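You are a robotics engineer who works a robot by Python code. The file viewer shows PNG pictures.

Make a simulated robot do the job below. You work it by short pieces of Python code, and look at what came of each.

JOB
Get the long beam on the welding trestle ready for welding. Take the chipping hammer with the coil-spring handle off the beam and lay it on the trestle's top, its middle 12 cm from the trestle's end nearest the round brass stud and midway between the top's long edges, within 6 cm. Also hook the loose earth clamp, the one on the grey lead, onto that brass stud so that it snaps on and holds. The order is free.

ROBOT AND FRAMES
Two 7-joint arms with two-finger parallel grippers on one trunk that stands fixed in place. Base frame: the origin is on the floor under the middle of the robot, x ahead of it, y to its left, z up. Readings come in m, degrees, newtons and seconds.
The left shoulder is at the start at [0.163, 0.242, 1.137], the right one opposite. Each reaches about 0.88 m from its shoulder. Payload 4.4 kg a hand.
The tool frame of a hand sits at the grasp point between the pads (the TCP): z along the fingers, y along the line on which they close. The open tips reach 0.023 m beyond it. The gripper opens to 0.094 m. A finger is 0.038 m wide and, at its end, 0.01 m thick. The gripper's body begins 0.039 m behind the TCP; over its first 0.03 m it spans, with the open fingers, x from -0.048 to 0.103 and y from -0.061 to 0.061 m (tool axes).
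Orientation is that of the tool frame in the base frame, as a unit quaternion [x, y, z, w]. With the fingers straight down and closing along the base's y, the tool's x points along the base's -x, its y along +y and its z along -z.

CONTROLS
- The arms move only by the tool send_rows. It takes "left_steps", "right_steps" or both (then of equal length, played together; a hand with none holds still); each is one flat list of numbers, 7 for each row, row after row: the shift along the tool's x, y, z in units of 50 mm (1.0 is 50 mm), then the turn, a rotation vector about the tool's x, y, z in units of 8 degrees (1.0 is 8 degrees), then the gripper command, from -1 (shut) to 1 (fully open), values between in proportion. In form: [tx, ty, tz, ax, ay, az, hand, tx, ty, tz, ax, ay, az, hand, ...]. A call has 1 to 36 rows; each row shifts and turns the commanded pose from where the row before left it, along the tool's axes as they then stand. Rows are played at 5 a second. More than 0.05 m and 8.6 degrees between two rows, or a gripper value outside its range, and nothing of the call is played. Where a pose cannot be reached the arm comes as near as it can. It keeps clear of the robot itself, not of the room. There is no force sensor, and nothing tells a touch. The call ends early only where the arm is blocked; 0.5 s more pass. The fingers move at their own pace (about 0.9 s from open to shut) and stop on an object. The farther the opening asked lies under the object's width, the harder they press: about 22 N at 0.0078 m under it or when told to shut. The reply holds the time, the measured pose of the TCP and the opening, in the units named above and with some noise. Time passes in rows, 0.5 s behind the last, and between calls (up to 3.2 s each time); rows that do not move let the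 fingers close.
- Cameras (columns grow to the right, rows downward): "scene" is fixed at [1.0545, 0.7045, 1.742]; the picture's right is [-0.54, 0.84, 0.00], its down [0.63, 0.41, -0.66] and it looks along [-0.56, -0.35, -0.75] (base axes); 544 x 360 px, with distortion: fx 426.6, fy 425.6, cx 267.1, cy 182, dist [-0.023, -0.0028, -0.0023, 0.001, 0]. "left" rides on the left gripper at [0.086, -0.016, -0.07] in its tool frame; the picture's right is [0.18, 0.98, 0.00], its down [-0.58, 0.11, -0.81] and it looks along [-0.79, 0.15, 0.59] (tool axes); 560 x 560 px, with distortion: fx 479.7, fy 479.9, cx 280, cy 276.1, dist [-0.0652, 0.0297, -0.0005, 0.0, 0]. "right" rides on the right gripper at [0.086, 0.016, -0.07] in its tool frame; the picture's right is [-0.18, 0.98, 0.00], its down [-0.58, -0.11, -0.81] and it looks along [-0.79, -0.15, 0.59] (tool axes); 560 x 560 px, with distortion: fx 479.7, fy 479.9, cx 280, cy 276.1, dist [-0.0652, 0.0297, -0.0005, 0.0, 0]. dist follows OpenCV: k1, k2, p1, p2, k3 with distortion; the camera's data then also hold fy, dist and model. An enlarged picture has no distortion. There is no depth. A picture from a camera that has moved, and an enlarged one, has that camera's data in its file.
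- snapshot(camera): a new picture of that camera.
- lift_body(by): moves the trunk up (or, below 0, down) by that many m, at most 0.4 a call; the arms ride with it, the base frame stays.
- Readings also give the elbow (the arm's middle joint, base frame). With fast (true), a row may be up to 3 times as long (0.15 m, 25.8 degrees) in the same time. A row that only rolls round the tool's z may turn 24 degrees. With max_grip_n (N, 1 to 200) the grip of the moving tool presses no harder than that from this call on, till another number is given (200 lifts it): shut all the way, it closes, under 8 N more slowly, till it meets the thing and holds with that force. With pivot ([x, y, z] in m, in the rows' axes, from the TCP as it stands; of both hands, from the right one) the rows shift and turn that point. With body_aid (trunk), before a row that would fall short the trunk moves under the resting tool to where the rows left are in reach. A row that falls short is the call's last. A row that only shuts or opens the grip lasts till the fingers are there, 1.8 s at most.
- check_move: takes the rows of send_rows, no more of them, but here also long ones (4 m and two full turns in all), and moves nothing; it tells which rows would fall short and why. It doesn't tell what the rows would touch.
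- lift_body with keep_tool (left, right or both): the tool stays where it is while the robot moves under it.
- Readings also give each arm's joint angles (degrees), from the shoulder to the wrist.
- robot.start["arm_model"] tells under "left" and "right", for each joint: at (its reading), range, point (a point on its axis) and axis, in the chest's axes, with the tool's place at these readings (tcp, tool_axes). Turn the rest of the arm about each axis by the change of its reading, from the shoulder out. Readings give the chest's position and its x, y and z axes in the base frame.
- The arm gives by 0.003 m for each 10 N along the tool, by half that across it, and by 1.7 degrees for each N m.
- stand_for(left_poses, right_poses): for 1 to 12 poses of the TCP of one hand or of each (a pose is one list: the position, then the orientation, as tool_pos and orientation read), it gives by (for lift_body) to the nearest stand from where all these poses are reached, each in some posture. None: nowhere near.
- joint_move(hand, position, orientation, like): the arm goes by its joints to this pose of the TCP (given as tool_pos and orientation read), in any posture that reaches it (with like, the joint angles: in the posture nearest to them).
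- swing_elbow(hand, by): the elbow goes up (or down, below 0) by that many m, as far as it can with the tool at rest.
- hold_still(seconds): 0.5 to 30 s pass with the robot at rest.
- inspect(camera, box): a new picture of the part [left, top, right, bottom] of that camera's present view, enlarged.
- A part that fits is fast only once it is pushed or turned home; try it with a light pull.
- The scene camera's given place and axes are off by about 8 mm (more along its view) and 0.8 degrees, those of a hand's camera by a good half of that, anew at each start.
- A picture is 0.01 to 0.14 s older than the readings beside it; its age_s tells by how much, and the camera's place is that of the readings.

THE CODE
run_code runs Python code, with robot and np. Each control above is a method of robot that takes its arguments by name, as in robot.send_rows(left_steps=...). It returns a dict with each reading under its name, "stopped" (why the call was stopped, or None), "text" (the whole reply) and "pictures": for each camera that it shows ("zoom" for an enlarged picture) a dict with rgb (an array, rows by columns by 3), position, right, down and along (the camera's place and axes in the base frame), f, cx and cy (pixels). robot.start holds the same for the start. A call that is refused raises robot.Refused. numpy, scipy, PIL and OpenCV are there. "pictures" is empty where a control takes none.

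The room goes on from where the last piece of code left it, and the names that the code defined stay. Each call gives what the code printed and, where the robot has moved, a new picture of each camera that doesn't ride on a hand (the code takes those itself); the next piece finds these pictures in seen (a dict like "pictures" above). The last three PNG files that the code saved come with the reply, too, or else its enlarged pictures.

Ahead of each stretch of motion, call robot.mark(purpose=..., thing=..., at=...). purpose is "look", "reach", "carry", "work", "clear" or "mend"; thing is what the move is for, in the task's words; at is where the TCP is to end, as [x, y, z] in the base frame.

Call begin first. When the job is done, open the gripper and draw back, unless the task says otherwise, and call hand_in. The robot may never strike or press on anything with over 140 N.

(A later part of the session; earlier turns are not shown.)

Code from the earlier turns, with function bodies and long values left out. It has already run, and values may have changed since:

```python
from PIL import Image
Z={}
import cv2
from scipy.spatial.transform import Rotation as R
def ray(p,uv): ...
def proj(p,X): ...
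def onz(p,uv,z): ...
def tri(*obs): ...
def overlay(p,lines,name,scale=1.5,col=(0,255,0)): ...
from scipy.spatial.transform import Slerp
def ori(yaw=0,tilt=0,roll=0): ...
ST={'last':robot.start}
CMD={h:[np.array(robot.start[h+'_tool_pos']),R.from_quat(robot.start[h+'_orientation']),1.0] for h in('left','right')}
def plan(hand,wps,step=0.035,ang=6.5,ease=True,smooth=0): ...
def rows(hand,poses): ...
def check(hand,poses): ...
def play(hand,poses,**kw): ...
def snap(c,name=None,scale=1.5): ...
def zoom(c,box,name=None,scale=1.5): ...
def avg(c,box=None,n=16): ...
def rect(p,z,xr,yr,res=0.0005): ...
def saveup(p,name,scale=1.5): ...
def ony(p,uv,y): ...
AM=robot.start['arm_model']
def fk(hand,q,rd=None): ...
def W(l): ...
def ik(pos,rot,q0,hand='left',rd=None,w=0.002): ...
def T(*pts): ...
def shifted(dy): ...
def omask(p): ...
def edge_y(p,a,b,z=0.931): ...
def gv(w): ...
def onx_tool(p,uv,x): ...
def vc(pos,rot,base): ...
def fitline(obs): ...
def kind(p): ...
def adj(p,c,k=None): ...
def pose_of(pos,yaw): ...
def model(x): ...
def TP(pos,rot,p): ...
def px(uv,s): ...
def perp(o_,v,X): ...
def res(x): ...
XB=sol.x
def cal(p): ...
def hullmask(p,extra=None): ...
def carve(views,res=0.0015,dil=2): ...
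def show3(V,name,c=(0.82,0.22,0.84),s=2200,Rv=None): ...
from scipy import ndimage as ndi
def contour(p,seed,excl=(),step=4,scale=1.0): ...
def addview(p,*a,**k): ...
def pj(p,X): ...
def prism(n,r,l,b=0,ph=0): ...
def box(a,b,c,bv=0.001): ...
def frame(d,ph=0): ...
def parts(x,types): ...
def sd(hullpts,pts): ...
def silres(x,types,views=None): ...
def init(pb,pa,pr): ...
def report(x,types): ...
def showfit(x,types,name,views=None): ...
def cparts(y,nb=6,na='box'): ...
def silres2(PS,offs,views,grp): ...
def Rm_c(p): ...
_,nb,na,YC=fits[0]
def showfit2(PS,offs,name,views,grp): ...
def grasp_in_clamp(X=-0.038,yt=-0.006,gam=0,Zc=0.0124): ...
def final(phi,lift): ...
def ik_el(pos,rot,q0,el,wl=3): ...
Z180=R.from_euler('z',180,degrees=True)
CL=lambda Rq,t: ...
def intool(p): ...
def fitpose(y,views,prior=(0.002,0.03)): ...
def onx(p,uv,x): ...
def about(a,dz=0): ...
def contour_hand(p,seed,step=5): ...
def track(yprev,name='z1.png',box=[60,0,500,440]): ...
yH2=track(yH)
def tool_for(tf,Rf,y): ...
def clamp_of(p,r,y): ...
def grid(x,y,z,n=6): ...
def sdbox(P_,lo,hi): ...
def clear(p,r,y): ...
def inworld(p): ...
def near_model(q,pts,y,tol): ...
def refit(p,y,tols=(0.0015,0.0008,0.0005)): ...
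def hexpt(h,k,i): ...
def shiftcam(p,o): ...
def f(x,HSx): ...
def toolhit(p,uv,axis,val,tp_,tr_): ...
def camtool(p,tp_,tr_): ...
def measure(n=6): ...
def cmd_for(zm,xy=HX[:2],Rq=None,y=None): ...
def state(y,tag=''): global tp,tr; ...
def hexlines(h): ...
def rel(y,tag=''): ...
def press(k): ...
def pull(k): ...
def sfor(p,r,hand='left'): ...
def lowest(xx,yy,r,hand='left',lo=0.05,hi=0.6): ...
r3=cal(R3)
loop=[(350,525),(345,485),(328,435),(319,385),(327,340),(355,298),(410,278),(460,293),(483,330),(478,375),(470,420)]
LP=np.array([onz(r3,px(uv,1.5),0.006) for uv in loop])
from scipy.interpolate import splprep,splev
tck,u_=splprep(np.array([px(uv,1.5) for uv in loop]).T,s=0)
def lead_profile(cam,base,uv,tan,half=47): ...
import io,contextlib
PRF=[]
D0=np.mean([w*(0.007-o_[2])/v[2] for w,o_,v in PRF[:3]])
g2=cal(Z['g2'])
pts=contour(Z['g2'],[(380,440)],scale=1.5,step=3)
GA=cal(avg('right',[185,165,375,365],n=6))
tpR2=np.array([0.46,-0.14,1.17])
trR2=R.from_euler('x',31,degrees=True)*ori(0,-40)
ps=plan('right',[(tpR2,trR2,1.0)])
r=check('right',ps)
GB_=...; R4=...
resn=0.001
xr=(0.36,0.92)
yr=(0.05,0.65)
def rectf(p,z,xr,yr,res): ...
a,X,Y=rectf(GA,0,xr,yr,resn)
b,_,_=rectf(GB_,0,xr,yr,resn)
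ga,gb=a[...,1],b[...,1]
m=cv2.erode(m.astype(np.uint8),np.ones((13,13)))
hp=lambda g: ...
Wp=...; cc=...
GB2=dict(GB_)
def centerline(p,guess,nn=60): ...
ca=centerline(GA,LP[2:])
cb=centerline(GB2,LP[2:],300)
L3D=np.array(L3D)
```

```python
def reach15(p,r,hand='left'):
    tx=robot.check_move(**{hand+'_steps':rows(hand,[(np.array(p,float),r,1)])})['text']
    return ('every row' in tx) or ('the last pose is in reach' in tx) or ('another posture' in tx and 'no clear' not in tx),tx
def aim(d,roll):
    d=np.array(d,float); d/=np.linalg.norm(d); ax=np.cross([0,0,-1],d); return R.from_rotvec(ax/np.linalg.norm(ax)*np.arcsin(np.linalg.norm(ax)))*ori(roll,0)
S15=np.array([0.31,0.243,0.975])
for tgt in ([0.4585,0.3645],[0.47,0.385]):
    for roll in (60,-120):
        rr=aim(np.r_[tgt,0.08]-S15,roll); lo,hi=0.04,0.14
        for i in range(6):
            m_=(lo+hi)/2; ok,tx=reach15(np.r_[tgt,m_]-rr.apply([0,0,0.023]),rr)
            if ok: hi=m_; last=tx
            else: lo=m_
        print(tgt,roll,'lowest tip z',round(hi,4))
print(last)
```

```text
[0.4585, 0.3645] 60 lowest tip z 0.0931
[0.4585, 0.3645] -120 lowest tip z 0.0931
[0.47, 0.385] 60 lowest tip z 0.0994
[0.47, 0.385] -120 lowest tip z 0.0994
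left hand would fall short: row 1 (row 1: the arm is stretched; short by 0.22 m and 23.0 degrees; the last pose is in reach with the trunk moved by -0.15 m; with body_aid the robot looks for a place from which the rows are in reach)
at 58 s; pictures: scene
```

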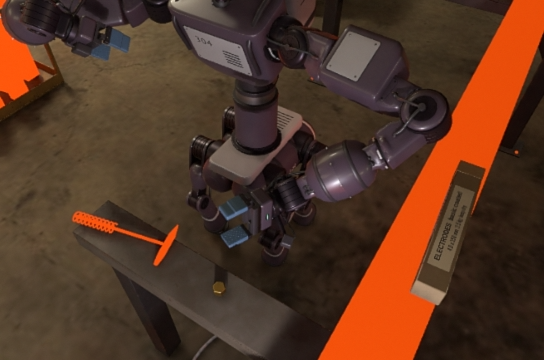

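```python
SOFF=np.array([0.0012,-0.0012])
f1=shiftcam(cal(Z['f1']),SOFF)
HP={k:onz(f1,px(uv,2),0.825) for k,uv in dict(rear=(172,141),front=(335,187),J=(573,267),pick=(627,179),chisel=(529,352),s1=(380,202),s2=(540,256)).items()}
print(HP); dirH=HP['s2']-HP['s1']; dirH/=np.linalg.norm(dirH); yawH=np.degrees(np.arctan2(dirH[1],dirH[0])); print(yawH,(HP['J']-HP['front'])@dirH,(HP['J']-HP['rear'])@dirH)
HG=HP['J']-dirH*0.182; HG[2]=0.8385; print(HG)
print(reach15(HG,ori(yawH,0))[1])
JT=np.array([-0.182,0.0,0.010])
def hook(J,yaw,delta,beta):
    """J: head centre; delta: fingers below level; beta: pick tip raised"""
    r=R.from_euler('z',yaw,degrees=True)*R.from_euler('x',beta,degrees=True)*ori(0,-(90-delta)); return np.array(J)-r.apply(JT),r
def chest(th):
    c,s=np.cos(np.radians(th)),np.sin(np.radians(th)); return {'chest position':[0.34*s,0,0.826+0.34*c],'chest axes':[[c,0,-s],[0,1,0],[s,0,c]]}
for J,yw,de,be in [([0.545,0.349,0.06],72,42,-12),([0.51,0.36,0.052],72,42,-6),([0.475,0.371,0.05],72,42,0),([0.475,0.36,0.12],74,25,8),([0.475,0.3,0.25],80,5,12),([0.48,0.24,0.42],85,0,12)]:
    p_,r_=hook(J,yw,de,be); ok,tx=reach15(p_,r_)
    q,e=ik(p_,r_,np.array([20,20,-60,30,60,-45,120.]),rd=chest(60.7)); pts_=fk('left',q,chest(60.7))[0]
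    print(J,ok,p_,'pick',np.array(J)+r_.apply([0,0.066,0]),np.round(q),round(e,2),'elbow',pts_[3],'wrist',pts_[5])
```

```text
{'rear': array([ 0.7513, -0.1005,  0.825 ]), 'front': array([0.7225, 0.0085, 0.825 ]), 'J': array([0.6892, 0.1652, 0.825 ]), 'pick': array([0.626 , 0.1507, 0.825 ]), 'chisel': array([0.7437, 0.182 , 0.825 ]), 's1': array([0.716 , 0.0389, 0.825 ]), 's2': array([0.6937, 0.1442, 0.825 ])}
101.93135917039574 0.16019319422635536 0.2727205751132507
[ 0.7268 -0.0129  0.8385]
every row is in reach
[0.545, 0.349, 0.06] True [0.4816 0.2494 0.1988] pick [0.4836 0.3689 0.0463] [ 53.  30. -16.  43.  97. -58.  24.] 0.0 elbow [0.3319 0.3683 0.61  ] wrist [0.4974 0.3708 0.3049]
[0.51, 0.36, 0.052] True [0.4606 0.2558 0.1932] pick [0.4476 0.3803 0.0451] [ 53.  30. -19.  42.  96. -58.  29.] 0.0 elbow [0.3309 0.3712 0.611 ] wrist [0.487  0.3738 0.301 ]
[0.475, 0.371, 0.05] True [0.4397 0.2622 0.1919] pick [0.4122 0.3914 0.05  ] [ 52.  31. -21.  42.  94. -59.  35.] 0.0 elbow [0.3265 0.3771 0.6132] wrist [0.4769 0.3767 0.3004]
[0.475, 0.36, 0.12] True [0.4789 0.2883 0.2875] pick [0.4122 0.378  0.1292] [ 50.  38. -16.  55. 103. -80.  48.] 0.0 elbow [0.324  0.4251 0.6357] wrist [0.5286 0.4268 0.3554]
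[0.475, 0.3, 0.25] True [0.5113 0.2876 0.4282] pick [0.4114 0.3112 0.2637] [ 40.  40.  -3.  77. 118. -92.  67.] 0.0 elbow [0.2711 0.4553 0.6583] wrist [0.5423 0.4461 0.442 ]
[0.48, 0.24, 0.42] True [0.5186 0.2467 0.598 ] pick [0.4157 0.2456 0.4337] [ 28.  39.   9. 111. 124. -82.  91.] 0.0 elbow [0.2028 0.4686 0.687 ] wrist [0.5328 0.4081 0.5981]
at 58 s; pictures: scene
```

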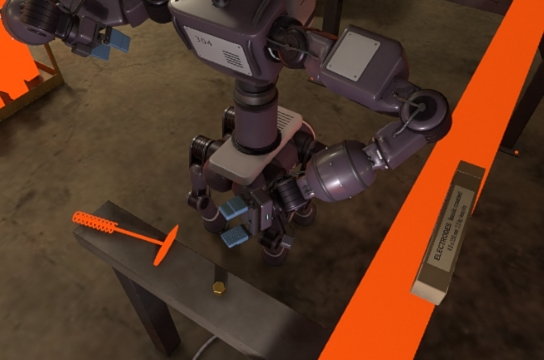

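```python
HG=HP['J']-dirH*0.180; HG[2]=0.8392; oH=ori(yawH-180,0)
slh=Slerp([0,1],R.concatenate([CMD['left'][1],oH])); print(np.degrees((CMD['left'][1].inv()*oH).magnitude()))
ps=plan('left',[([0.70,0.10,0.945],slh(0.8),gv(0.07)),(HG+[0,0,0.06],oH,gv(0.06))],step=0.033,ang=7,smooth=1.0)
ps=ps[:-2]+[(HG+[0,0,dz],oH,gv(0.06)) for dz in (0.058,0.036,0.018,0.006,0)]
def hookR(*a):
    p_,r_=hook(*a); return p_,r_*Z180
q=np.array(ST['last']['left_joint angles'],float)
for p_,r_,g_ in ps[::3]+ps[-1:]: q,e=ik(p_,r_,q); print(p_,np.round(q),round(e,2),clear(p_,r_,yH2)['trestle'])
for a in [([0.56,0.30,0.75],85,55,0),([0.53,0.33,0.55],80,45,0),([0.53,0.35,0.30],75,42,0)]:
    p_,r_=hookR(*a); q,e=ik(p_,r_,q); print(p_,np.round(q),round(e,2),fk('left',q)[0][3],reach15(p_,r_)[1][:90])
for a in [([0.545,0.349,0.06],76,42,-8),([0.475,0.371,0.05],76,42,0),([0.48,0.24,0.42],85,0,12)]:
    p_,r_=hookR(*a); q,e=ik(p_,r_,q,rd=chest(60.7)); print(p_,np.round(q),round(e,2),fk('left',q,chest(60.7))[0][3],reach15(p_,r_)[0])
r=check('left',ps)
```

```text
97.26527986598799
[0.6169 0.3223 0.9565] [ 50.  94. -62. 127. -60. -43.  49.] 0.0 (0.11, 'clamp')
[0.6372 0.2678 0.9537] [ 69.  89. -73. 131. -16. -43.  21.] 0.0 (0.097, 'clamp')
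[0.6601 0.2067 0.9505] [ 86.  78. -78. 128.  24. -54.   3.] 0.0 (0.088, 'clamp')
[0.683  0.1456 0.9474] [ 95.  66. -78. 117.  54. -66.  -6.] 0.0 (0.086, 'clamp')
[0.7053 0.0772 0.9354] [ 99.  51. -77.  99.  74. -77. -10.] 0.0 (0.081, 'clamp')
[ 0.7264 -0.0109  0.8972] [100.  32. -76.  74.  84. -84. -15.] 0.0 (0.044, 'clamp')
[ 0.7264 -0.0109  0.8452] [ 97.  30. -78.  71.  82. -80. -16.] 0.0 (-0.008, 'clamp')
[ 0.7264 -0.0109  0.8392] [ 96.  30. -78.  71.  81. -79. -16.] 0.0 (-0.014, 'clamp')
[0.5475 0.1572 0.8626] [ 70.  73. -65. 121.  96. -49. -41.] 0.0 [0.3862 0.5413 1.0776] every row is in reach
[0.5089 0.2102 0.6858] [ 46.  65. -61. 102. 108. -42. -81.] 0.0 [0.3213 0.5422 0.9717] every row is in reach
[0.5004 0.2395 0.4419] [  42.   32.  -55.   39.  118.  -59. -131.] 0.0 [0.3207 0.385  0.8245] every row is in reach
[0.4982 0.2428 0.2006] [  59.   37.  -40.   43.  119.  -49. -152.] 0.0 [0.3687 0.3925 0.6223] True
[0.4473 0.26   0.1919] [  56.   37.  -42.   43.  119.  -50. -147.] 0.0 [0.3536 0.3999 0.6241] True
[0.5186 0.2467 0.598 ] [  31.   71.  -18.  111.  155.  -59. -116.] 0.0 [0.311  0.5812 0.8012] True
every row is in reach
at 58 s; pictures: scene
```

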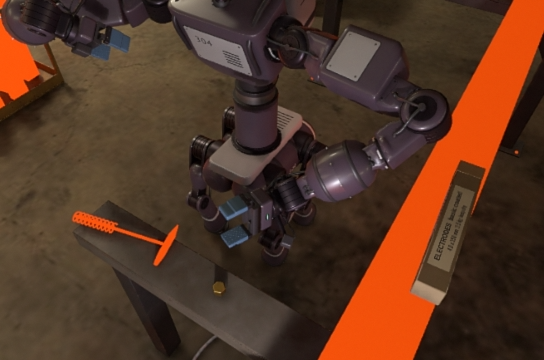

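```python
robot.mark(purpose='mend',thing='take the chipping hammer as a hook for the fallen clamp lead',at=[float(a) for a in HG])
play('left',ps)
L21=snap('left','z1.png')
if abs(ST['last']['left_tool_pos'][2]-0.8358)<0.003:
    play('left',[(HG,oH,-1)])
    ZH0=zoom('left',[100,0,500,400],'z2.png'); Z['h1']=zoom('scene',[55,185,205,285],'z3.png',2)
```

```text
stopped: None pos [ 0.7256 -0.01    0.8363] err [-0.0008  0.0009 -0.0029] ang 0.51 w 0.0595 j [97.7, 30.1, -80.7, 70.6, 83.7, -77.6, -16.4] elbow [0.5386, 0.2733, 1.0788]
stopped: None pos [ 0.7244 -0.0105  0.8364] err [-0.002   0.0004 -0.0028] ang 0.55 w 0.0295 j [97.6, 30.1, -80.7, 70.6, 83.6, -77.6, -16.4] elbow [0.5386, 0.2733, 1.0788]
at 63 s; pictures: scene, z1.png, z2.png, z3.png
```

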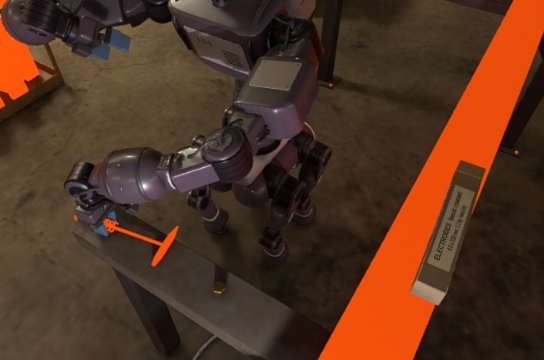

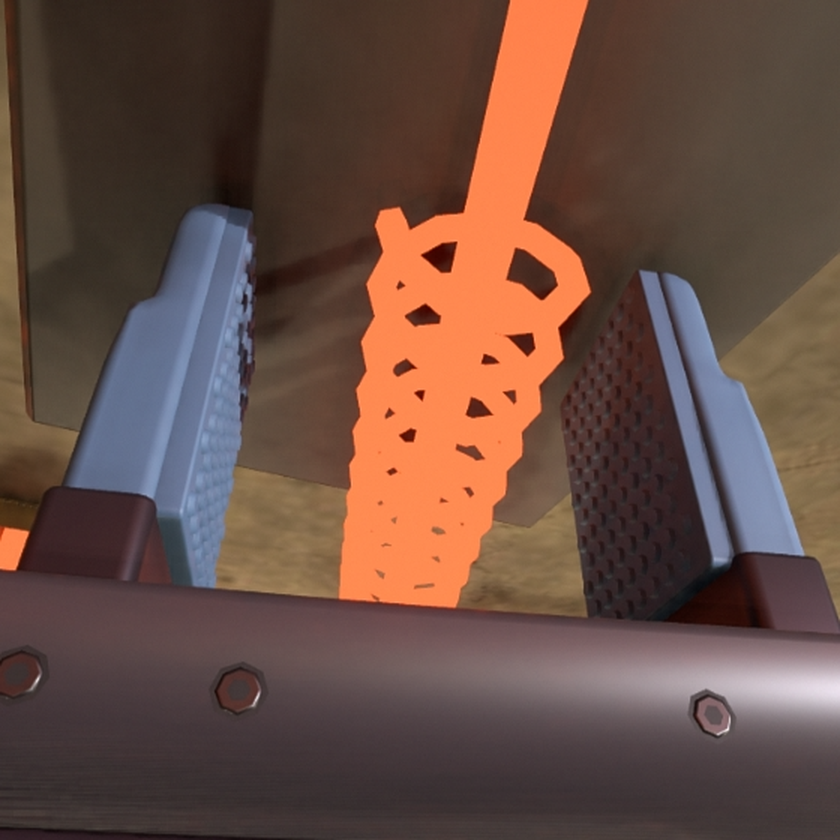

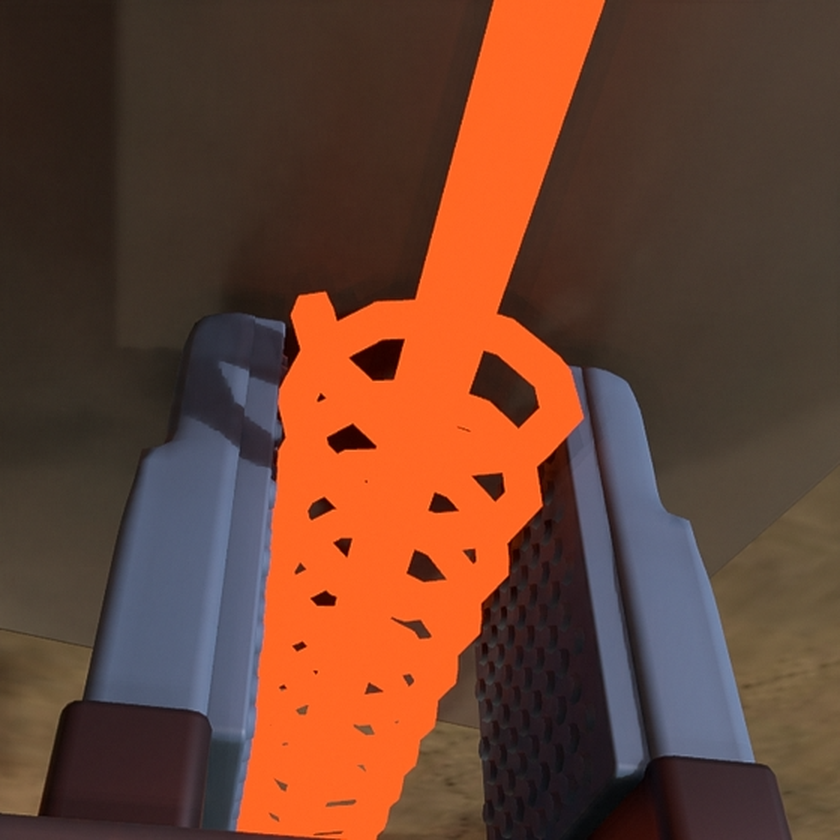

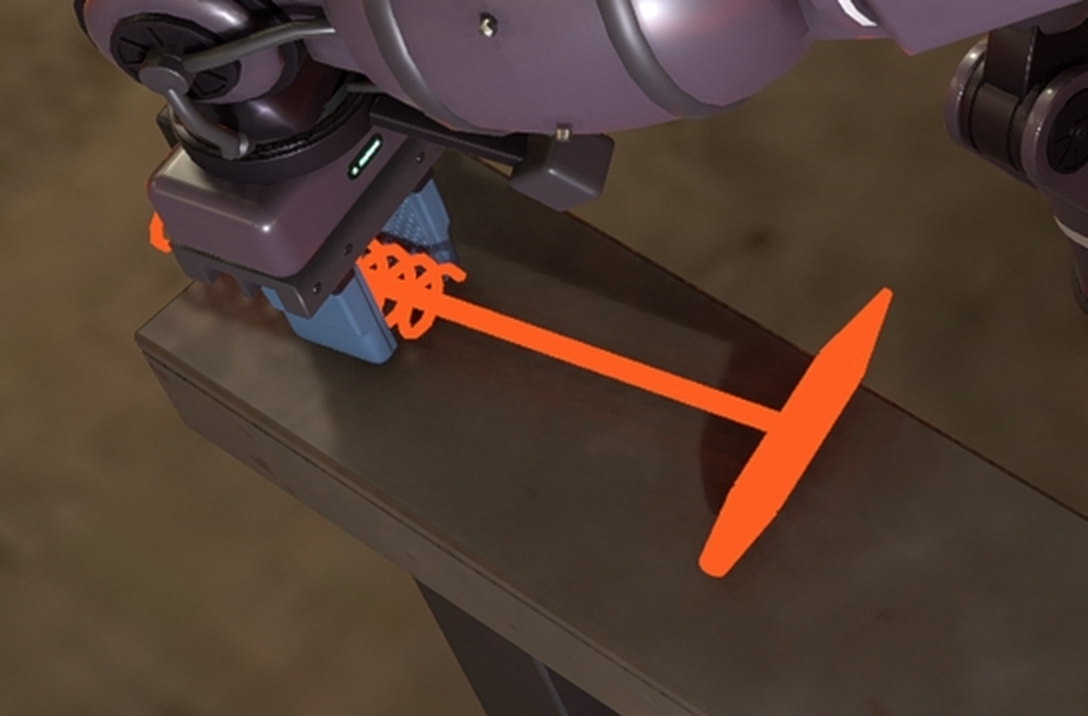

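```python
ENV={'beam':([-2,0.63,0.81],[2,0.775,0.931]),'box':([0.13,0.70,0.93],[0.55,0.79,0.985]),'top':([0.655,-0.08,0.755],[0.785,1.5,0.811]),'leg0':([0.66,-0.035,0],[0.77,0.045,0.76]),'leg1':([0.65,0.60,0],[0.74,0.70,0.76]),'floor':([-2,-2,-1],[3,3,0])}
def armclear(pts):
    segs=[(pts[1],pts[3],0.065),(pts[3],pts[5],0.065),(pts[5],pts[5]+(pts[7]-pts[5])*0.6,0.06)]
    return min((round(float(sdbox(np.linspace(a,b,12),*bx)-r_),3),k,i) for i,(a,b,r_) in enumerate(segs) for k,bx in ENV.items())
def now(hand='left'):
    rd=ST['last']; pts=fk(hand,rd[hand+'_joint angles'],rd)[0]; print(hand,'arm clearance',armclear(pts),'wrist',pts[5],'shoulder',pts[1])
def hampts(p,r): return p+r.apply([[0.18,0,0.011],[0.18,-0.066,0.011],[0.18,0.058,0.011],[-0.095,0,0.011],[0.09,0,0.011]])
def hamclear(p,r): return min((round(float(sdbox(hampts(p,r),*bx)-0.014),3),k) for k,bx in ENV.items())
def preview(ps,rd=None,hand='left',every=3):
    rd=rd or ST['last']; q=np.array(ST['last'][hand+'_joint angles'],float)
    for i,(p_,r_,g_) in enumerate(ps):
        q,e=ik(p_,r_,q,hand=hand,rd=rd)
        if i%every==0 or i==len(ps)-1:
            pts=fk(hand,q,rd)[0]; print(p_,np.round(q),round(e,2),pts[3],armclear(pts),hamclear(p_,r_) if hand=='left' else '')
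JT=np.array([-0.180,0,0.011])
wps=[(HG+[-0.005,0,0.05],oH,-1),hookR([0.555,0.22,0.885],97,88,0)+(-1,),hookR([0.535,0.24,0.74],86,55,0)+(-1,)]
ps=[(HG+[0,0,0.004],oH,-1)]+plan('left',wps,step=0.025,ang=5,smooth=1.0)
preview(ps); r=check('left',ps)
if 'every row' in r['text']:
    robot.mark(purpose='mend',thing='carry the chipping hammer into the gap as a hook',at=[float(a) for a in ps[-1][0]])
    play('left',ps); now()
    ZH1=zoom('left',[100,0,500,400])
    Image.fromarray(np.hstack([ZH0['rgb'],ZH1['rgb']]).astype(np.uint8)).save('z1.png')
```

```text
[ 0.7264 -0.0109  0.8432] [ 98.  30. -80.  71.  84. -78. -16.] 0.0 [0.5418 0.2731 1.0804] (0.037, 'top', 2) (0.007, 'top')
[ 0.717  -0.009   0.8811] [100.  33. -79.  76.  85. -81. -13.] 0.0 [0.5436 0.2859 1.1013] (0.075, 'top', 2) (0.045, 'top')
[0.6578 0.0123 0.895 ] [ 99.  41. -79.  93.  84. -81.  -6.] 0.0 [0.5348 0.335  1.1106] (0.089, 'top', 2) (0.056, 'top')
[0.5923 0.0365 0.9004] [ 98.  47. -79. 109.  83. -80.   1.] 0.0 [0.5211 0.3772 1.1151] (0.107, 'top', 2) (0.064, 'top')
[0.5604 0.0601 0.8863] [ 91.  55. -77. 118.  80. -70.  -3.] 0.0 [0.4919 0.4314 1.0982] (0.108, 'top', 2) (0.04, 'top')
[0.5392 0.0836 0.8659] [ 82.  63. -74. 123.  80. -55. -14.] 0.0 [0.4506 0.4827 1.0782] (0.101, 'top', 2) (0.042, 'top')
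[0.5252 0.0992 0.8523] [ 76.  67. -73. 124.  84. -45. -25.] 0.0 [0.4209 0.5103 1.0676] (0.098, 'top', 2) (0.05, 'top')
every row is in reach
stopped: None pos [0.5243 0.1007 0.8499] err [-0.0009  0.0015 -0.0024] ang 0.18 w 0.0295 j [75.0, 66.7, -72.6, 123.5, 84.3, -45.3, -25.6] elbow [0.4156, 0.5083, 1.067]
left arm clearance (0.097, 'top', 2) wrist [0.5316 0.1932 0.9822] shoulder [0.1703 0.2398 1.141 ]
at 68 s; pictures: scene, z1.png
```

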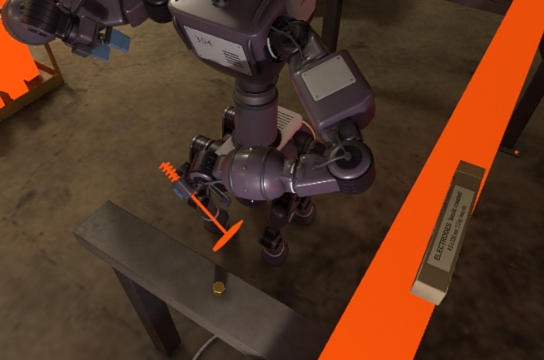

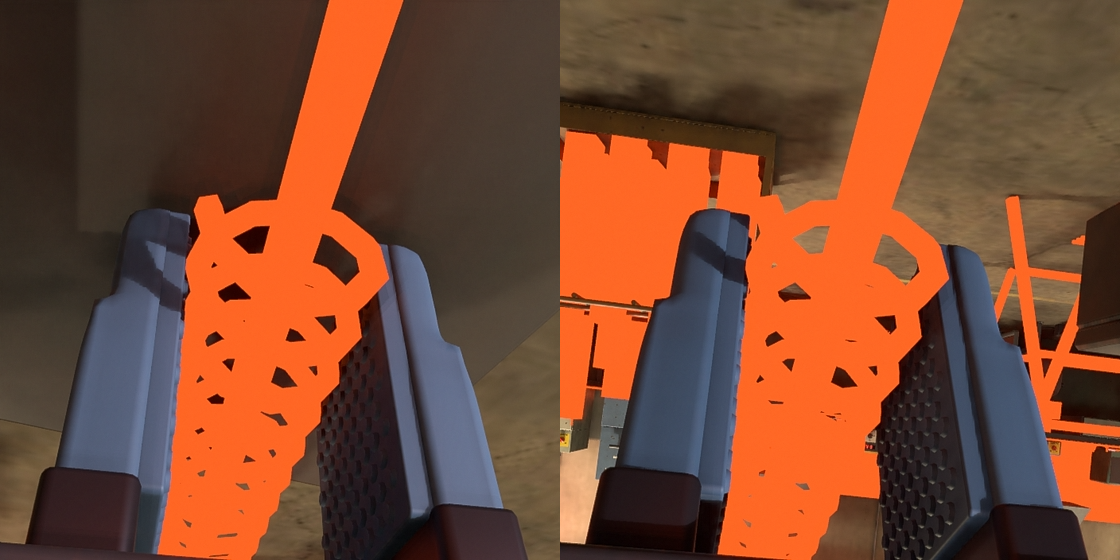

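```python
print(ENV); print(XB); print(AM['left']['range'],AM['right']['range']); print(L3D)
S5=snap('scene','s.png',2); L5=snap('left','l.png',1.5); R5=snap('right','r.png',1.5)
```

```text
{'beam': ([-2, 0.63, 0.81], [2, 0.775, 0.931]), 'box': ([0.13, 0.7, 0.93], [0.55, 0.79, 0.985]), 'top': ([0.655, -0.08, 0.755], [0.785, 1.5, 0.811]), 'leg0': ([0.66, -0.035, 0], [0.77, 0.045, 0.76]), 'leg1': ([0.65, 0.6, 0], [0.74, 0.7, 0.76]), 'floor': ([-2, -2, -1], [3, 3, 0])}
[ 0.016   0.0014  0.0216 -0.0049  0.0156 -0.0065 -0.001  -0.0064 -0.0006
 -0.0066  0.0048  0.0062  0.0012  0.0005  0.0005  0.0026 -0.0004 -0.0001
  0.6564  0.7821 -0.0798  0.811   0.0022  0.6307  0.7745  0.9282  0.0031
  0.7093  0.3492  0.0187  0.0157 -0.1364  0.547   0.7258  0.5463  0.7259
  0.9804  0.      0.      0.    ]
[[-66.0, 170.0], [-23.0, 147.0], [-147.0, 147.0], [2.0, 144.0], [-164.0, 164.0], [-115.0, 115.0], [-172.0, 172.0]] [[-66.0, 170.0], [-23.0, 147.0], [-147.0, 147.0], [2.0, 144.0], [-164.0, 164.0], [-115.0, 115.0], [-172.0, 172.0]]
[[0.6945 0.1331 0.013 ]
 [0.682  0.132  0.0125]
 [0.6697 0.1312 0.0115]
 [0.6572 0.1309 0.0115]
 [0.6449 0.1313 0.011 ]
 [0.6326 0.1323 0.0105]
 [0.6204 0.1336 0.0105]
 [0.6084 0.1357 0.01  ]
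 [0.5965 0.1383 0.0095]
 [0.5845 0.1411 0.011 ]
 [0.5728 0.1445 0.012 ]
 [0.5612 0.1484 0.013 ]
 [0.5499 0.153  0.014 ]
 [0.5386 0.1579 0.0165]
 [0.528  0.164  0.0175]
 [0.5178 0.1706 0.0185]
 [0.5078 0.1775 0.021 ]
 [0.4984 0.1851 0.0235]
 [0.4897 0.1932 0.0265]
 [0.4817 0.2019 0.0295]
 [0.4744 0.2109 0.0325]
 [0.4679 0.2203 0.036 ]
 [0.4618 0.2297 0.0415]
 [0.4568 0.24   0.0445]
 [0.4527 0.2507 0.0475]
 [0.4494 0.261  0.055 ]
 [0.4471 0.2722 0.0585]
 [0.4455 0.2833 0.0635]
 [0.4448 0.2902 0.0905]
 [0.445  0.3097 0.0525]
 [0.446  0.3283 0.023 ]
 [0.4478 0.3331 0.058 ]
 [0.4507 0.3433 0.0655]
 [0.4541 0.3551 0.0655]
 [0.4585 0.3645 0.073 ]
 [0.4637 0.3749 0.075 ]
 [0.4698 0.3843 0.0785]
 [0.4766 0.394  0.0795]
 [0.4844 0.4037 0.0785]
 [0.4933 0.4123 0.079 ]
 [0.5032 0.4205 0.0775]
 [0.514  0.428  0.075 ]
 [0.5257 0.4348 0.0705]
 [0.5382 0.4398 0.0655]
 [0.5511 0.4436 0.058 ]
 [0.564  0.4455 0.051 ]
 [0.5769 0.4468 0.0425]
 [0.5896 0.4463 0.036 ]
 [0.6025 0.4453 0.028 ]
 [0.615  0.4424 0.0235]
 [0.628  0.4397 0.0175]
 [0.6406 0.4358 0.0135]
 [0.6534 0.4318 0.0095]
 [0.6661 0.4276 0.0065]
 [0.678  0.4224 0.008 ]
 [0.6898 0.4173 0.0105]
 [0.7016 0.413  0.0125]
 [0.7125 0.4075 0.018 ]]
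at 68 s; pictures: s.png, l.png, r.png
```

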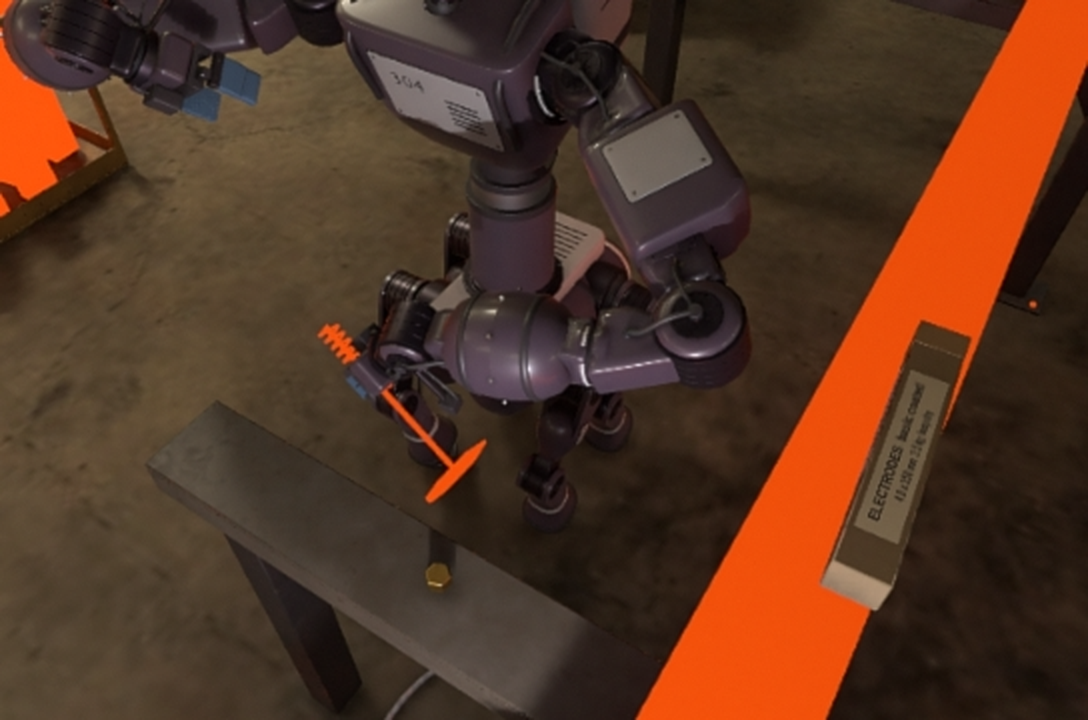

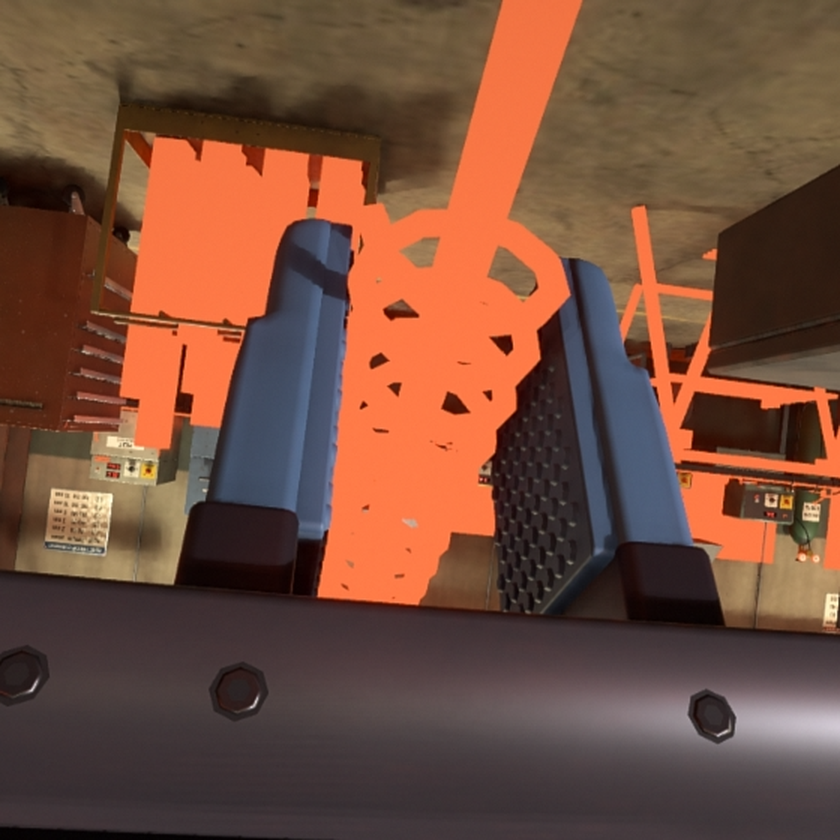

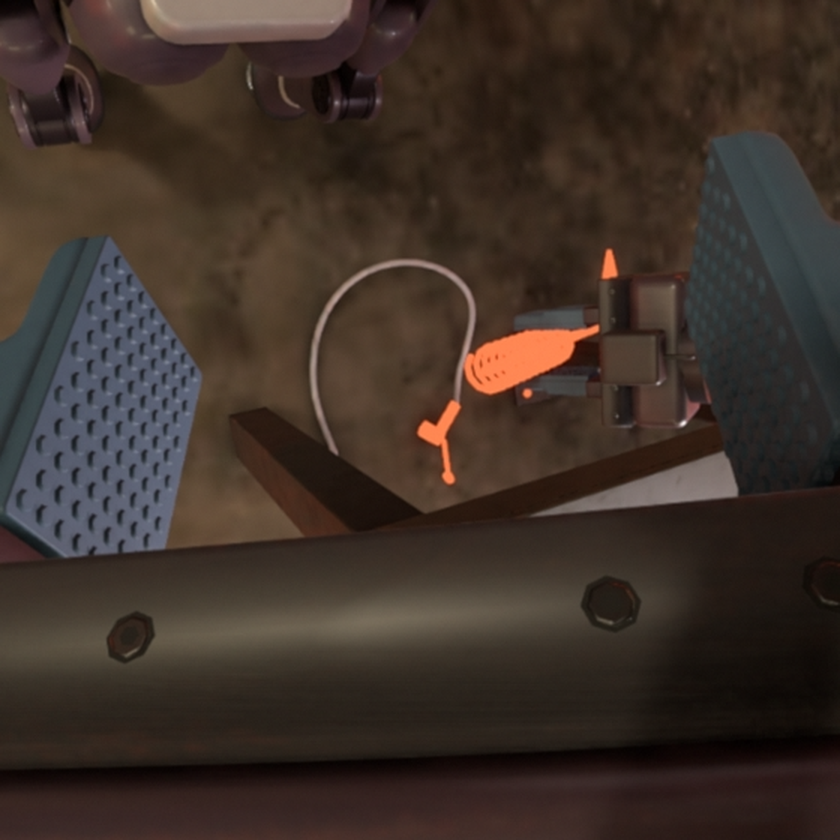

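```python
def rsnap(name=None,scale=1.5): return adj(snap('right',name,scale),XB,'right')
def rzoom(box,name=None,scale=1.5): return adj(zoom('right',box,name,scale),XB,'right')
R5c=adj(R5,XB,'right')
overlay(R5c,[L3D],'r.png',2)
ps=plan('left',W([(*hookR([0.52,0.26,0.50],80,45,0),-1),(*hookR([0.52,0.33,0.32],76,42,0),-1)]))
print(len(ps)); preview(ps,every=2)
```

```text
14
[0.5238 0.1014 0.8412] [ 74.  66. -73. 123.  84. -44. -27.] 0.0 [0.4176 0.5112 1.0612] (0.093, 'top', 2) (0.055, 'top')
[0.5171 0.1125 0.785 ] [ 68.  65. -75. 118.  85. -39. -37.] 0.0 [0.4037 0.5134 1.0319] (0.076, 'top', 2) (0.098, 'top')
[0.5091 0.1259 0.7178] [ 61.  62. -76. 110.  91. -34. -53.] 0.0 [0.386  0.5105 0.9937] (0.069, 'top', 1) (0.142, 'top')
[0.5011 0.1392 0.6506] [ 54.  57. -73. 100. 101. -34. -72.] 0.0 [0.362  0.5008 0.9482] (0.065, 'beam', 0) (0.159, 'leg0')
[0.4975 0.1642 0.5868] [ 47.  52. -69.  88. 109. -38. -90.] 0.0 [0.3364 0.4865 0.908 ] (0.079, 'beam', 0) (0.169, 'leg0')
[0.4952 0.1926 0.5239] [  43.   46.  -64.   72.  116.  -44. -107.] 0.0 [0.3182 0.4607 0.8714] (0.104, 'beam', 0) (0.182, 'leg0')
[0.4932 0.2164 0.4715] [  41.   38.  -61.   55.  120.  -51. -121.] 0.0 [0.3135 0.4241 0.8425] (0.141, 'beam', 0) (0.196, 'leg0')
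[0.4928 0.2211 0.4611] [  42.   37.  -60.   51.  121.  -53. -124.] 0.0 [0.3144 0.4142 0.837 ] (0.151, 'beam', 0) (0.199, 'leg0')
at 68 s; pictures: r.png
```

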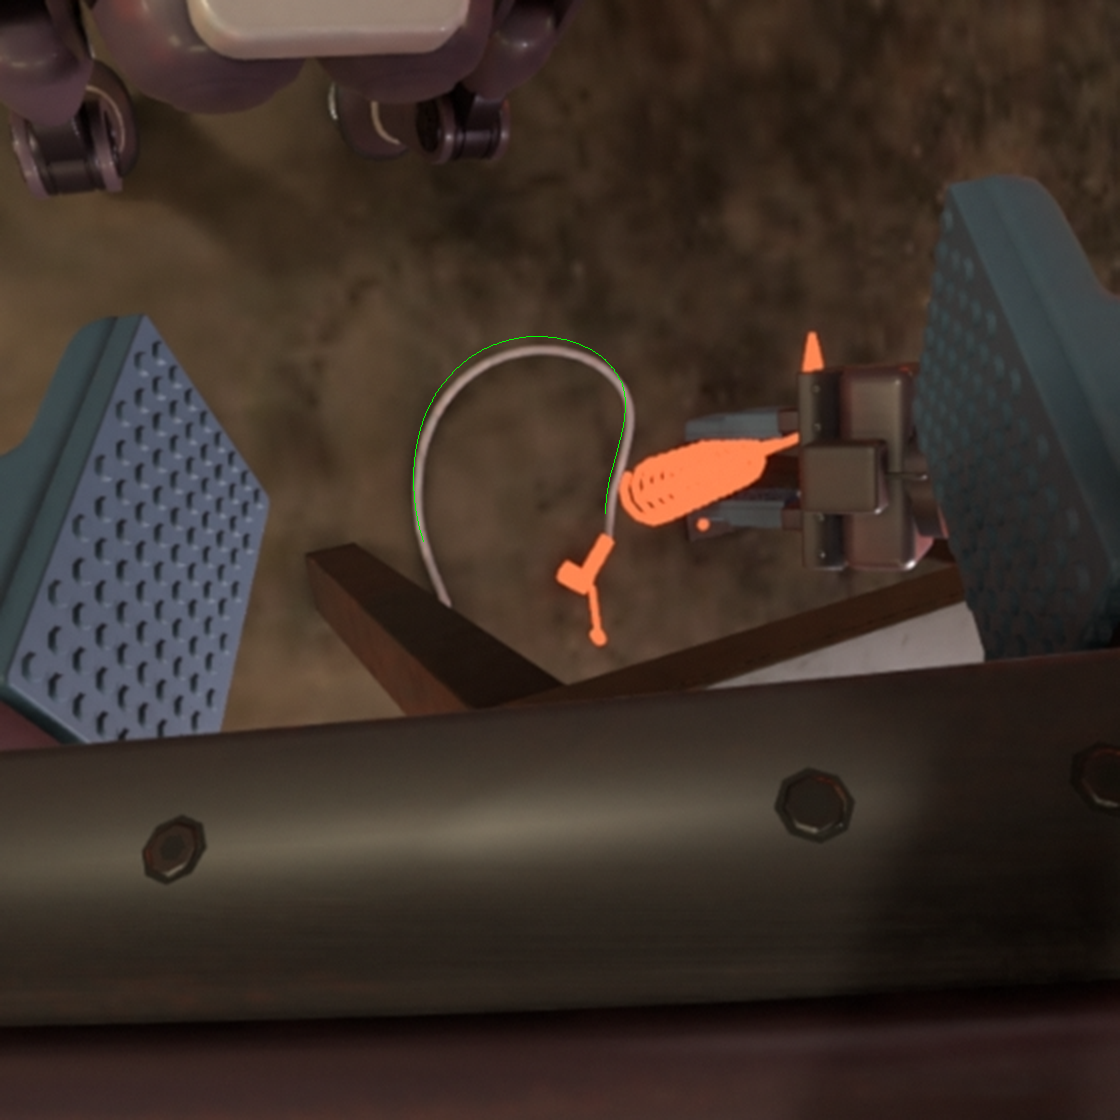

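```python
def play2(pl,pr,**kw):
    n=max(len(pl),len(pr)); pl=pl+[pl[-1]]*(n-len(pl)); pr=pr+[pr[-1]]*(n-len(pr))
    for i in range(0,n,36):
        a,b=pl[i:i+36],pr[i:i+36]
        r=robot.send_rows(left_steps=rows('left',a),right_steps=rows('right',b),**kw); ST['last']=r
        for hand,ch in(('left',a),('right',b)):
            mp=np.array(r[hand+'_tool_pos']); mr=R.from_quat(r[hand+'_orientation'])
            print(hand,'stopped:',r['stopped'],'pos',mp,'err',mp-ch[-1][0],'ang',round(np.degrees((mr.inv()*ch[-1][1]).magnitude()),2),'w',r[hand+'_gripper_width'],'j',r[hand+'_joint angles'],'elbow',r[hand+'_elbow'])
            CMD[hand]=[mp,mr,ch[-1][2]] if r['stopped'] else [ch[-1][0],ch[-1][1],ch[-1][2]]
        if r['stopped']: print(r['text']); return r
    return r
def check2(pl,pr):
    n=max(len(pl),len(pr)); pl=pl+[pl[-1]]*(n-len(pl)); pr=pr+[pr[-1]]*(n-len(pr))
    print(robot.check_move(left_steps=rows('left',pl),right_steps=rows('right',pr))['text'])
pr=plan('right',W([([0.46,-0.12,0.62],ori(90,0),1)]))
print(len(pr)); preview(pr,hand='right',every=2)
check2(ps,pr)
```

```text
18
[ 0.46   -0.1396  1.1587] [  85.   66.  -35.  121.  -35.   95. -107.] 0.0 [ 0.4463 -0.4955  1.1255] (0.368, 'top', 2) 
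[ 0.46   -0.1375  1.1013] [  81.   63.  -37.  123.  -44.   97. -116.] 0.0 [ 0.4468 -0.4911  1.0961] (0.319, 'top', 2) 
[ 0.46   -0.135   1.0325] [  76.   61.  -41.  125.  -56.   99. -128.] 0.0 [ 0.4441 -0.4851  1.0618] (0.262, 'top', 2) 
[ 0.46   -0.1325  0.9637] [  71.   58.  -46.  126.  -70.   99. -139.] 0.0 [ 0.438  -0.4792  1.0296] (0.211, 'top', 2) 
[ 0.46  -0.13   0.895] [  67.   55.  -52.  126.  -84.   98. -151.] 0.0 [ 0.4294 -0.4734  1.0006] (0.166, 'top', 2) 
[ 0.46   -0.1275  0.8262] [  64.   53.  -58.  124.  -98.   95. -162.] 0.0 [ 0.4195 -0.4674  0.9747] (0.136, 'top', 2) 
[ 0.46   -0.125   0.7575] [  62.   51.  -67.  120. -112.   88. -172.] 0.0 [ 0.4128 -0.4603  0.956 ] (0.124, 'top', 2) 
[ 0.46   -0.1225  0.6887] [  77.   50.  -94.  115. -119.   67. -172.] 0.0 [ 0.4617 -0.4328  1.0024] (0.12, 'top', 1) 
[ 0.46   -0.1204  0.6313] [  79.   45. -104.  109. -128.   58. -172.] 0.0 [ 0.4742 -0.404   0.9926] (0.131, 'top', 1) 
[ 0.46 -0.12  0.62] [  79.   44. -106.  108. -130.   57. -172.] 0.0 [ 0.4749 -0.3988  0.9884] (0.134, 'top', 1) 
every row is in reach
at 68 s; pictures: scene
```

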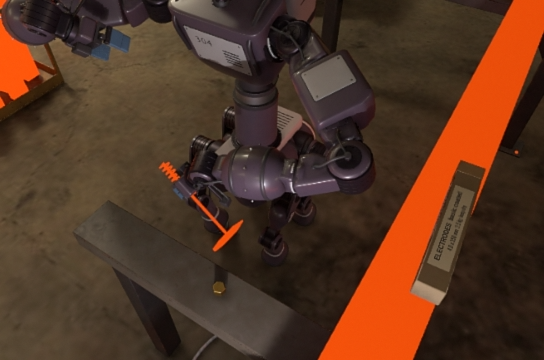

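```python
pr=plan('right',W([([0.43,-0.13,0.55],ori(75,0),1)]))
print(len(pr)); preview(pr,hand='right',every=3)
check2(ps,pr)
q=np.array(ST['last']['right_joint angles'],float)
for p_,r_,g_ in pr: q,e=ik(p_,r_,q,'right')
for th,dz in zip(np.linspace(21.4,60.7,6),np.linspace(0,0.15,6)):
    q,e=ik(pr[-1][0]-[0,0,dz],pr[-1][1],q,'right',chest(th)); pts=fk('right',q,chest(th))[0]; print(round(th),np.round(q),round(e,2),pts[3],armclear(pts))
rd=chest(60.7)
for t in np.linspace(0,1,6):
    p_=np.array([0.43,-0.13,0.40])*(1-t)+np.array([0.45,0.17,0.36])*t; r_=ori(75+10*t,45*t)
    q,e=ik(p_,r_,q,'right',rd); pts=fk('right',q,rd)[0]; print(p_,np.round(q),round(e,2),pts[3],armclear(pts))
```

```text
20
[ 0.4595 -0.1398  1.1586] [  85.   66.  -35.  121.  -35.   95. -107.] 0.0 [ 0.4455 -0.4964  1.1259] (0.369, 'top', 2) 
[ 0.455  -0.1383  1.0667] [  78.   64.  -39.  125.  -49.   96. -119.] 0.0 [ 0.4395 -0.4959  1.0823] (0.293, 'top', 2) 
[ 0.45   -0.1367  0.9633] [  70.   60.  -46.  128.  -68.   96. -132.] 0.0 [ 0.4281 -0.492   1.0345] (0.217, 'top', 2) 
[ 0.445 -0.135  0.86 ] [  64.   57.  -55.  127.  -89.   93. -145.] 0.0 [ 0.4126 -0.4851  0.9906] (0.161, 'top', 2) 
[ 0.44   -0.1333  0.7567] [  59.   53.  -65.  122. -109.   87. -157.] 0.0 [ 0.3956 -0.474   0.9507] (0.139, 'top', 2) 
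[ 0.435  -0.1317  0.6533] [  55.   48.  -74.  113. -127.   78. -167.] 0.0 [ 0.3781 -0.4564  0.9127] (0.138, 'top', 1) 
[ 0.4306 -0.1302  0.5614] [  54.   43.  -83.  102. -141.   66. -172.] 0.0 [ 0.3729 -0.4308  0.8863] (0.165, 'top', 1) 
[ 0.43 -0.13  0.55] [  54.   42.  -85.  100. -142.   64. -172.] 0.0 [ 0.3741 -0.4264  0.8839] (0.17, 'top', 1) 
every row is in reach
21 [  54.   42.  -85.   99. -142.   64. -172.] 0.0 [ 0.374  -0.4251  0.8861] (0.17, 'top', 1)
29 [  56.   44.  -84.  103. -147.   66. -169.] 0.0 [ 0.391  -0.4325  0.8477] (0.177, 'top', 1)
37 [  59.   46.  -82.  106. -153.   68. -167.] 0.0 [ 0.4049 -0.4396  0.807 ] (0.184, 'leg0', 1)
45 [  61.   48.  -80.  110. -157.   71. -165.] 0.0 [ 0.4157 -0.4463  0.7644] (0.184, 'leg0', 1)
53 [  64.   50.  -78.  114. -161.   73. -164.] 0.0 [ 0.4234 -0.4526  0.72  ] (0.184, 'leg0', 1)
61 [  68.   53.  -75.  117. -164.   76. -164.] 0.0 [ 0.4277 -0.4585  0.6743] (0.184, 'leg0', 1)
[ 0.43 -0.13  0.4 ] [  68.   53.  -75.  117. -164.   76. -164.] 0.0 [ 0.4277 -0.4585  0.6743] (0.184, 'leg0', 1)
[ 0.434 -0.07   0.392] [  97.   45. -110.  113. -164.   62. -135.] 0.06 [ 0.5708 -0.3716  0.7054] (0.168, 'leg0', 1)
[ 0.438 -0.01   0.384] [  86.   42.  -94.  108. -164.   58. -151.] 1.36 [ 0.5166 -0.3704  0.6647] (0.153, 'leg0', 1)
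[0.442 0.05  0.376] [  72.   35.  -75.  101. -164.   51. -172.] 1.81 [ 0.4347 -0.355   0.622 ] (0.148, 'leg0', 1)
[0.446 0.11  0.368] [  75.   29.  -78.   93. -164.   40. -172.] 1.85 [ 0.4455 -0.3121  0.6139] (0.144, 'leg0', 1)
[0.45 0.17 0.36] [  78.   22.  -80.   82. -164.   27. -172.] 1.68 [ 0.4521 -0.2634  0.6095] (0.141, 'leg0', 1)
at 68 s; pictures: scene
```

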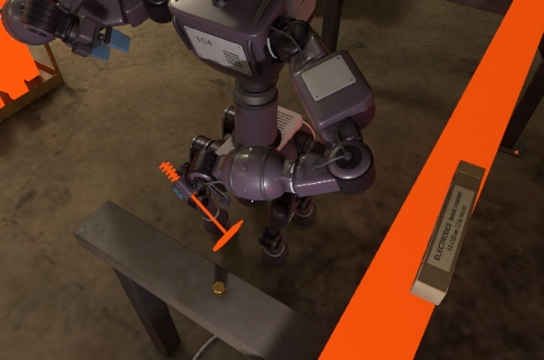

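```python
q0=np.array(ST['last']['right_joint angles'],float)
tgt=(np.array([0.42,-0.16,0.55]),ori(85,0))
q1,e=ik(*tgt,np.array([50,42,-70,100,38,-64,8.]),'right'); print(q1,e)
def gclear(p,r):
    P_=p+r.apply([[a,b,c] for a in(-0.048,0.11) for b in(-0.061,0.061) for c in(-0.1,-0.039)]+[[a,b,0.023] for a in(-.02,.02) for b in(-.06,.06)])
    return min((round(float(sdbox(P_,*bx)),3),k) for k,bx in ENV.items())
for t in np.linspace(0,1,9):
    pts,rr=fk('right',q0*(1-t)+q1*t); print(pts[-1],rr.apply([0,0,1]),armclear(pts),gclear(pts[-1],rr))
q=q1.copy()
for th,dz in zip(np.linspace(21.4,60.7,4),np.linspace(0,0.15,4)):
    q,e=ik(tgt[0]-[0,0,dz],tgt[1],q,'right',chest(th)); pts=fk('right',q,chest(th))[0]; print(round(th),np.round(q),round(e,2),pts[3],armclear(pts))
rd=chest(60.7)
for t in np.linspace(0,1,6):
    p_=np.array([0.42,-0.16,0.40])*(1-t)+np.array([0.45,0.17,0.36])*t; r_=ori(85,45*t)
    q,e=ik(p_,r_,q,'right',rd); pts=fk('right',q,rd)[0]; print(p_,np.round(q),round(e,2),pts[3],armclear(pts))
qg=q.copy()
print('raise')
for t in np.linspace(0,1,9):
    rd=chest(max(21.4,60.7-120*t))
    p_=np.array([0.45,0.17,0.36])*(1-t)+np.array([0.48,0.05,1.15])*t; r_=ori(85-20*t,45-30*t)
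    q,e=ik(p_,r_,q,'right',rd); pts=fk('right',q,rd)[0]; print(p_,np.round(q),round(e,2),pts[3],armclear(pts))
```

```text
[ 48.8838  45.7121 -80.5613 102.2663  35.9447 -64.715   -5.6335] 0.00012937507145198846
[ 0.4602 -0.1395  1.1683] [-0.6432  0.3948 -0.656 ] (0.377, 'top', 2) (0.368, 'top')
[ 0.4787 -0.0876  1.1549] [-0.6911  0.6538 -0.3081] (0.33, 'top', 2) (0.335, 'top')
[ 0.52   -0.0466  1.1308] [-0.5215  0.8532  0.0042] (0.274, 'top', 2) (0.278, 'top')
[ 0.5741 -0.0206  1.0777] [-0.1911  0.9695  0.1538] (0.201, 'top', 1) (0.186, 'top')
[ 0.6206 -0.0127  0.9877] [0.1743 0.9818 0.0757] (0.118, 'top', 2) (0.109, 'top')
[ 0.6366 -0.0248  0.8677] [ 0.4326  0.8785 -0.2026] (0.024, 'top', 2) (-0.006, 'top')
[ 0.6068 -0.0563  0.7378] [ 0.4844  0.663  -0.5707] (0.022, 'top', 2) (-0.011, 'top')
[ 0.53   -0.1036  0.6244] [ 0.315   0.357  -0.8794] (0.11, 'top', 2) (0.08, 'leg0')
[ 0.42 -0.16  0.55] [ 0. -0. -1.] (0.187, 'top', 1) (0.194, 'leg0')
21 [ 49.  46. -81. 102.  36. -65.  -6.] 0.0 [ 0.3446 -0.452   0.884 ] (0.187, 'top', 1)
34 [ 52.  49. -77. 107.  27. -67.  -2.] 0.0 [ 0.3687 -0.4635  0.8226] (0.2, 'top', 1)
48 [ 56.  52. -74. 113.  20. -70.   1.] 0.0 [ 0.3852 -0.474   0.7559] (0.206, 'leg0', 1)
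61 [ 60.  55. -69. 119.  14. -74.   2.] 0.0 [ 0.3938 -0.4837  0.6847] (0.206, 'leg0', 1)
[ 0.42 -0.16  0.4 ] [ 60.  55. -69. 119.  14. -74.   2.] 0.0 [ 0.3938 -0.4837  0.6847] (0.206, 'leg0', 1)
[ 0.426 -0.094  0.392] [ 62.  49. -69. 115.  13. -68.   1.] 0.0 [ 0.3939 -0.4486  0.6577] (0.185, 'leg0', 2)
[ 0.432 -0.028  0.384] [ 64.  42. -70. 110.  13. -61.   0.] 0.0 [ 0.3939 -0.4096  0.6346] (0.17, 'leg0', 2)
[0.438 0.038 0.376] [ 65.  35. -70. 103.  12. -52.  -0.] 0.0 [ 0.394  -0.3669  0.616 ] (0.163, 'leg0', 1)
[0.444 0.104 0.368] [ 67.  28. -70.  94.  12. -42.  -1.] 0.0 [ 0.3949 -0.3197  0.6025] (0.159, 'leg0', 1)
[0.45 0.17 0.36] [ 69.  20. -70.  83.  13. -30.  -3.] 0.0 [ 0.3979 -0.2668  0.5955] (0.155, 'leg0', 1)
raise
[0.45 0.17 0.36] [ 69.  20. -70.  83.  13. -30.  -3.] 0.0 [ 0.3979 -0.2668  0.5955] (0.155, 'leg0', 1)
[0.4537 0.155  0.4587] [ 62.  20. -73.  86.  17. -36.   2.] 0.0 [ 0.3934 -0.278   0.6872] (0.155, 'leg0', 1)
[0.4575 0.14   0.5575] [ 57.  20. -75.  89.  26. -42.   5.] 0.0 [ 0.3885 -0.2876  0.7788] (0.155, 'leg0', 1)
[0.4612 0.125  0.6562] [ 57.  22. -74.  97.  33. -52.  10.] 0.0 [ 0.3928 -0.3021  0.8462] (0.146, 'top', 2)
[0.465 0.11  0.755] [ 63.  26. -70. 111.  38. -68.  17.] 0.0 [ 0.4262 -0.3146  0.8789] (0.138, 'top', 2)
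[0.4688 0.095  0.8538] [ 70.  28. -64. 121.  47. -82.  24.] 0.0 [ 0.4639 -0.3114  0.9218] (0.159, 'top', 2)
[0.4725 0.08   0.9525] [ 80.  28. -56. 126.  60. -94.  31.] 0.0 [ 0.5005 -0.2981  0.9765] (0.218, 'top', 2)
[0.4763 0.065  1.0512] [  90.   29.  -47.  125.   74. -104.   38.] 0.0 [ 0.5292 -0.2816  1.043 ] (0.265, 'top', 1)
[0.48 0.05 1.15] [ 101.   29.  -39.  120.   89. -112.   42.] 0.0 [ 0.5448 -0.2673  1.1175] (0.311, 'top', 0)
at 68 s; pictures: none, as the robot has not moved
```

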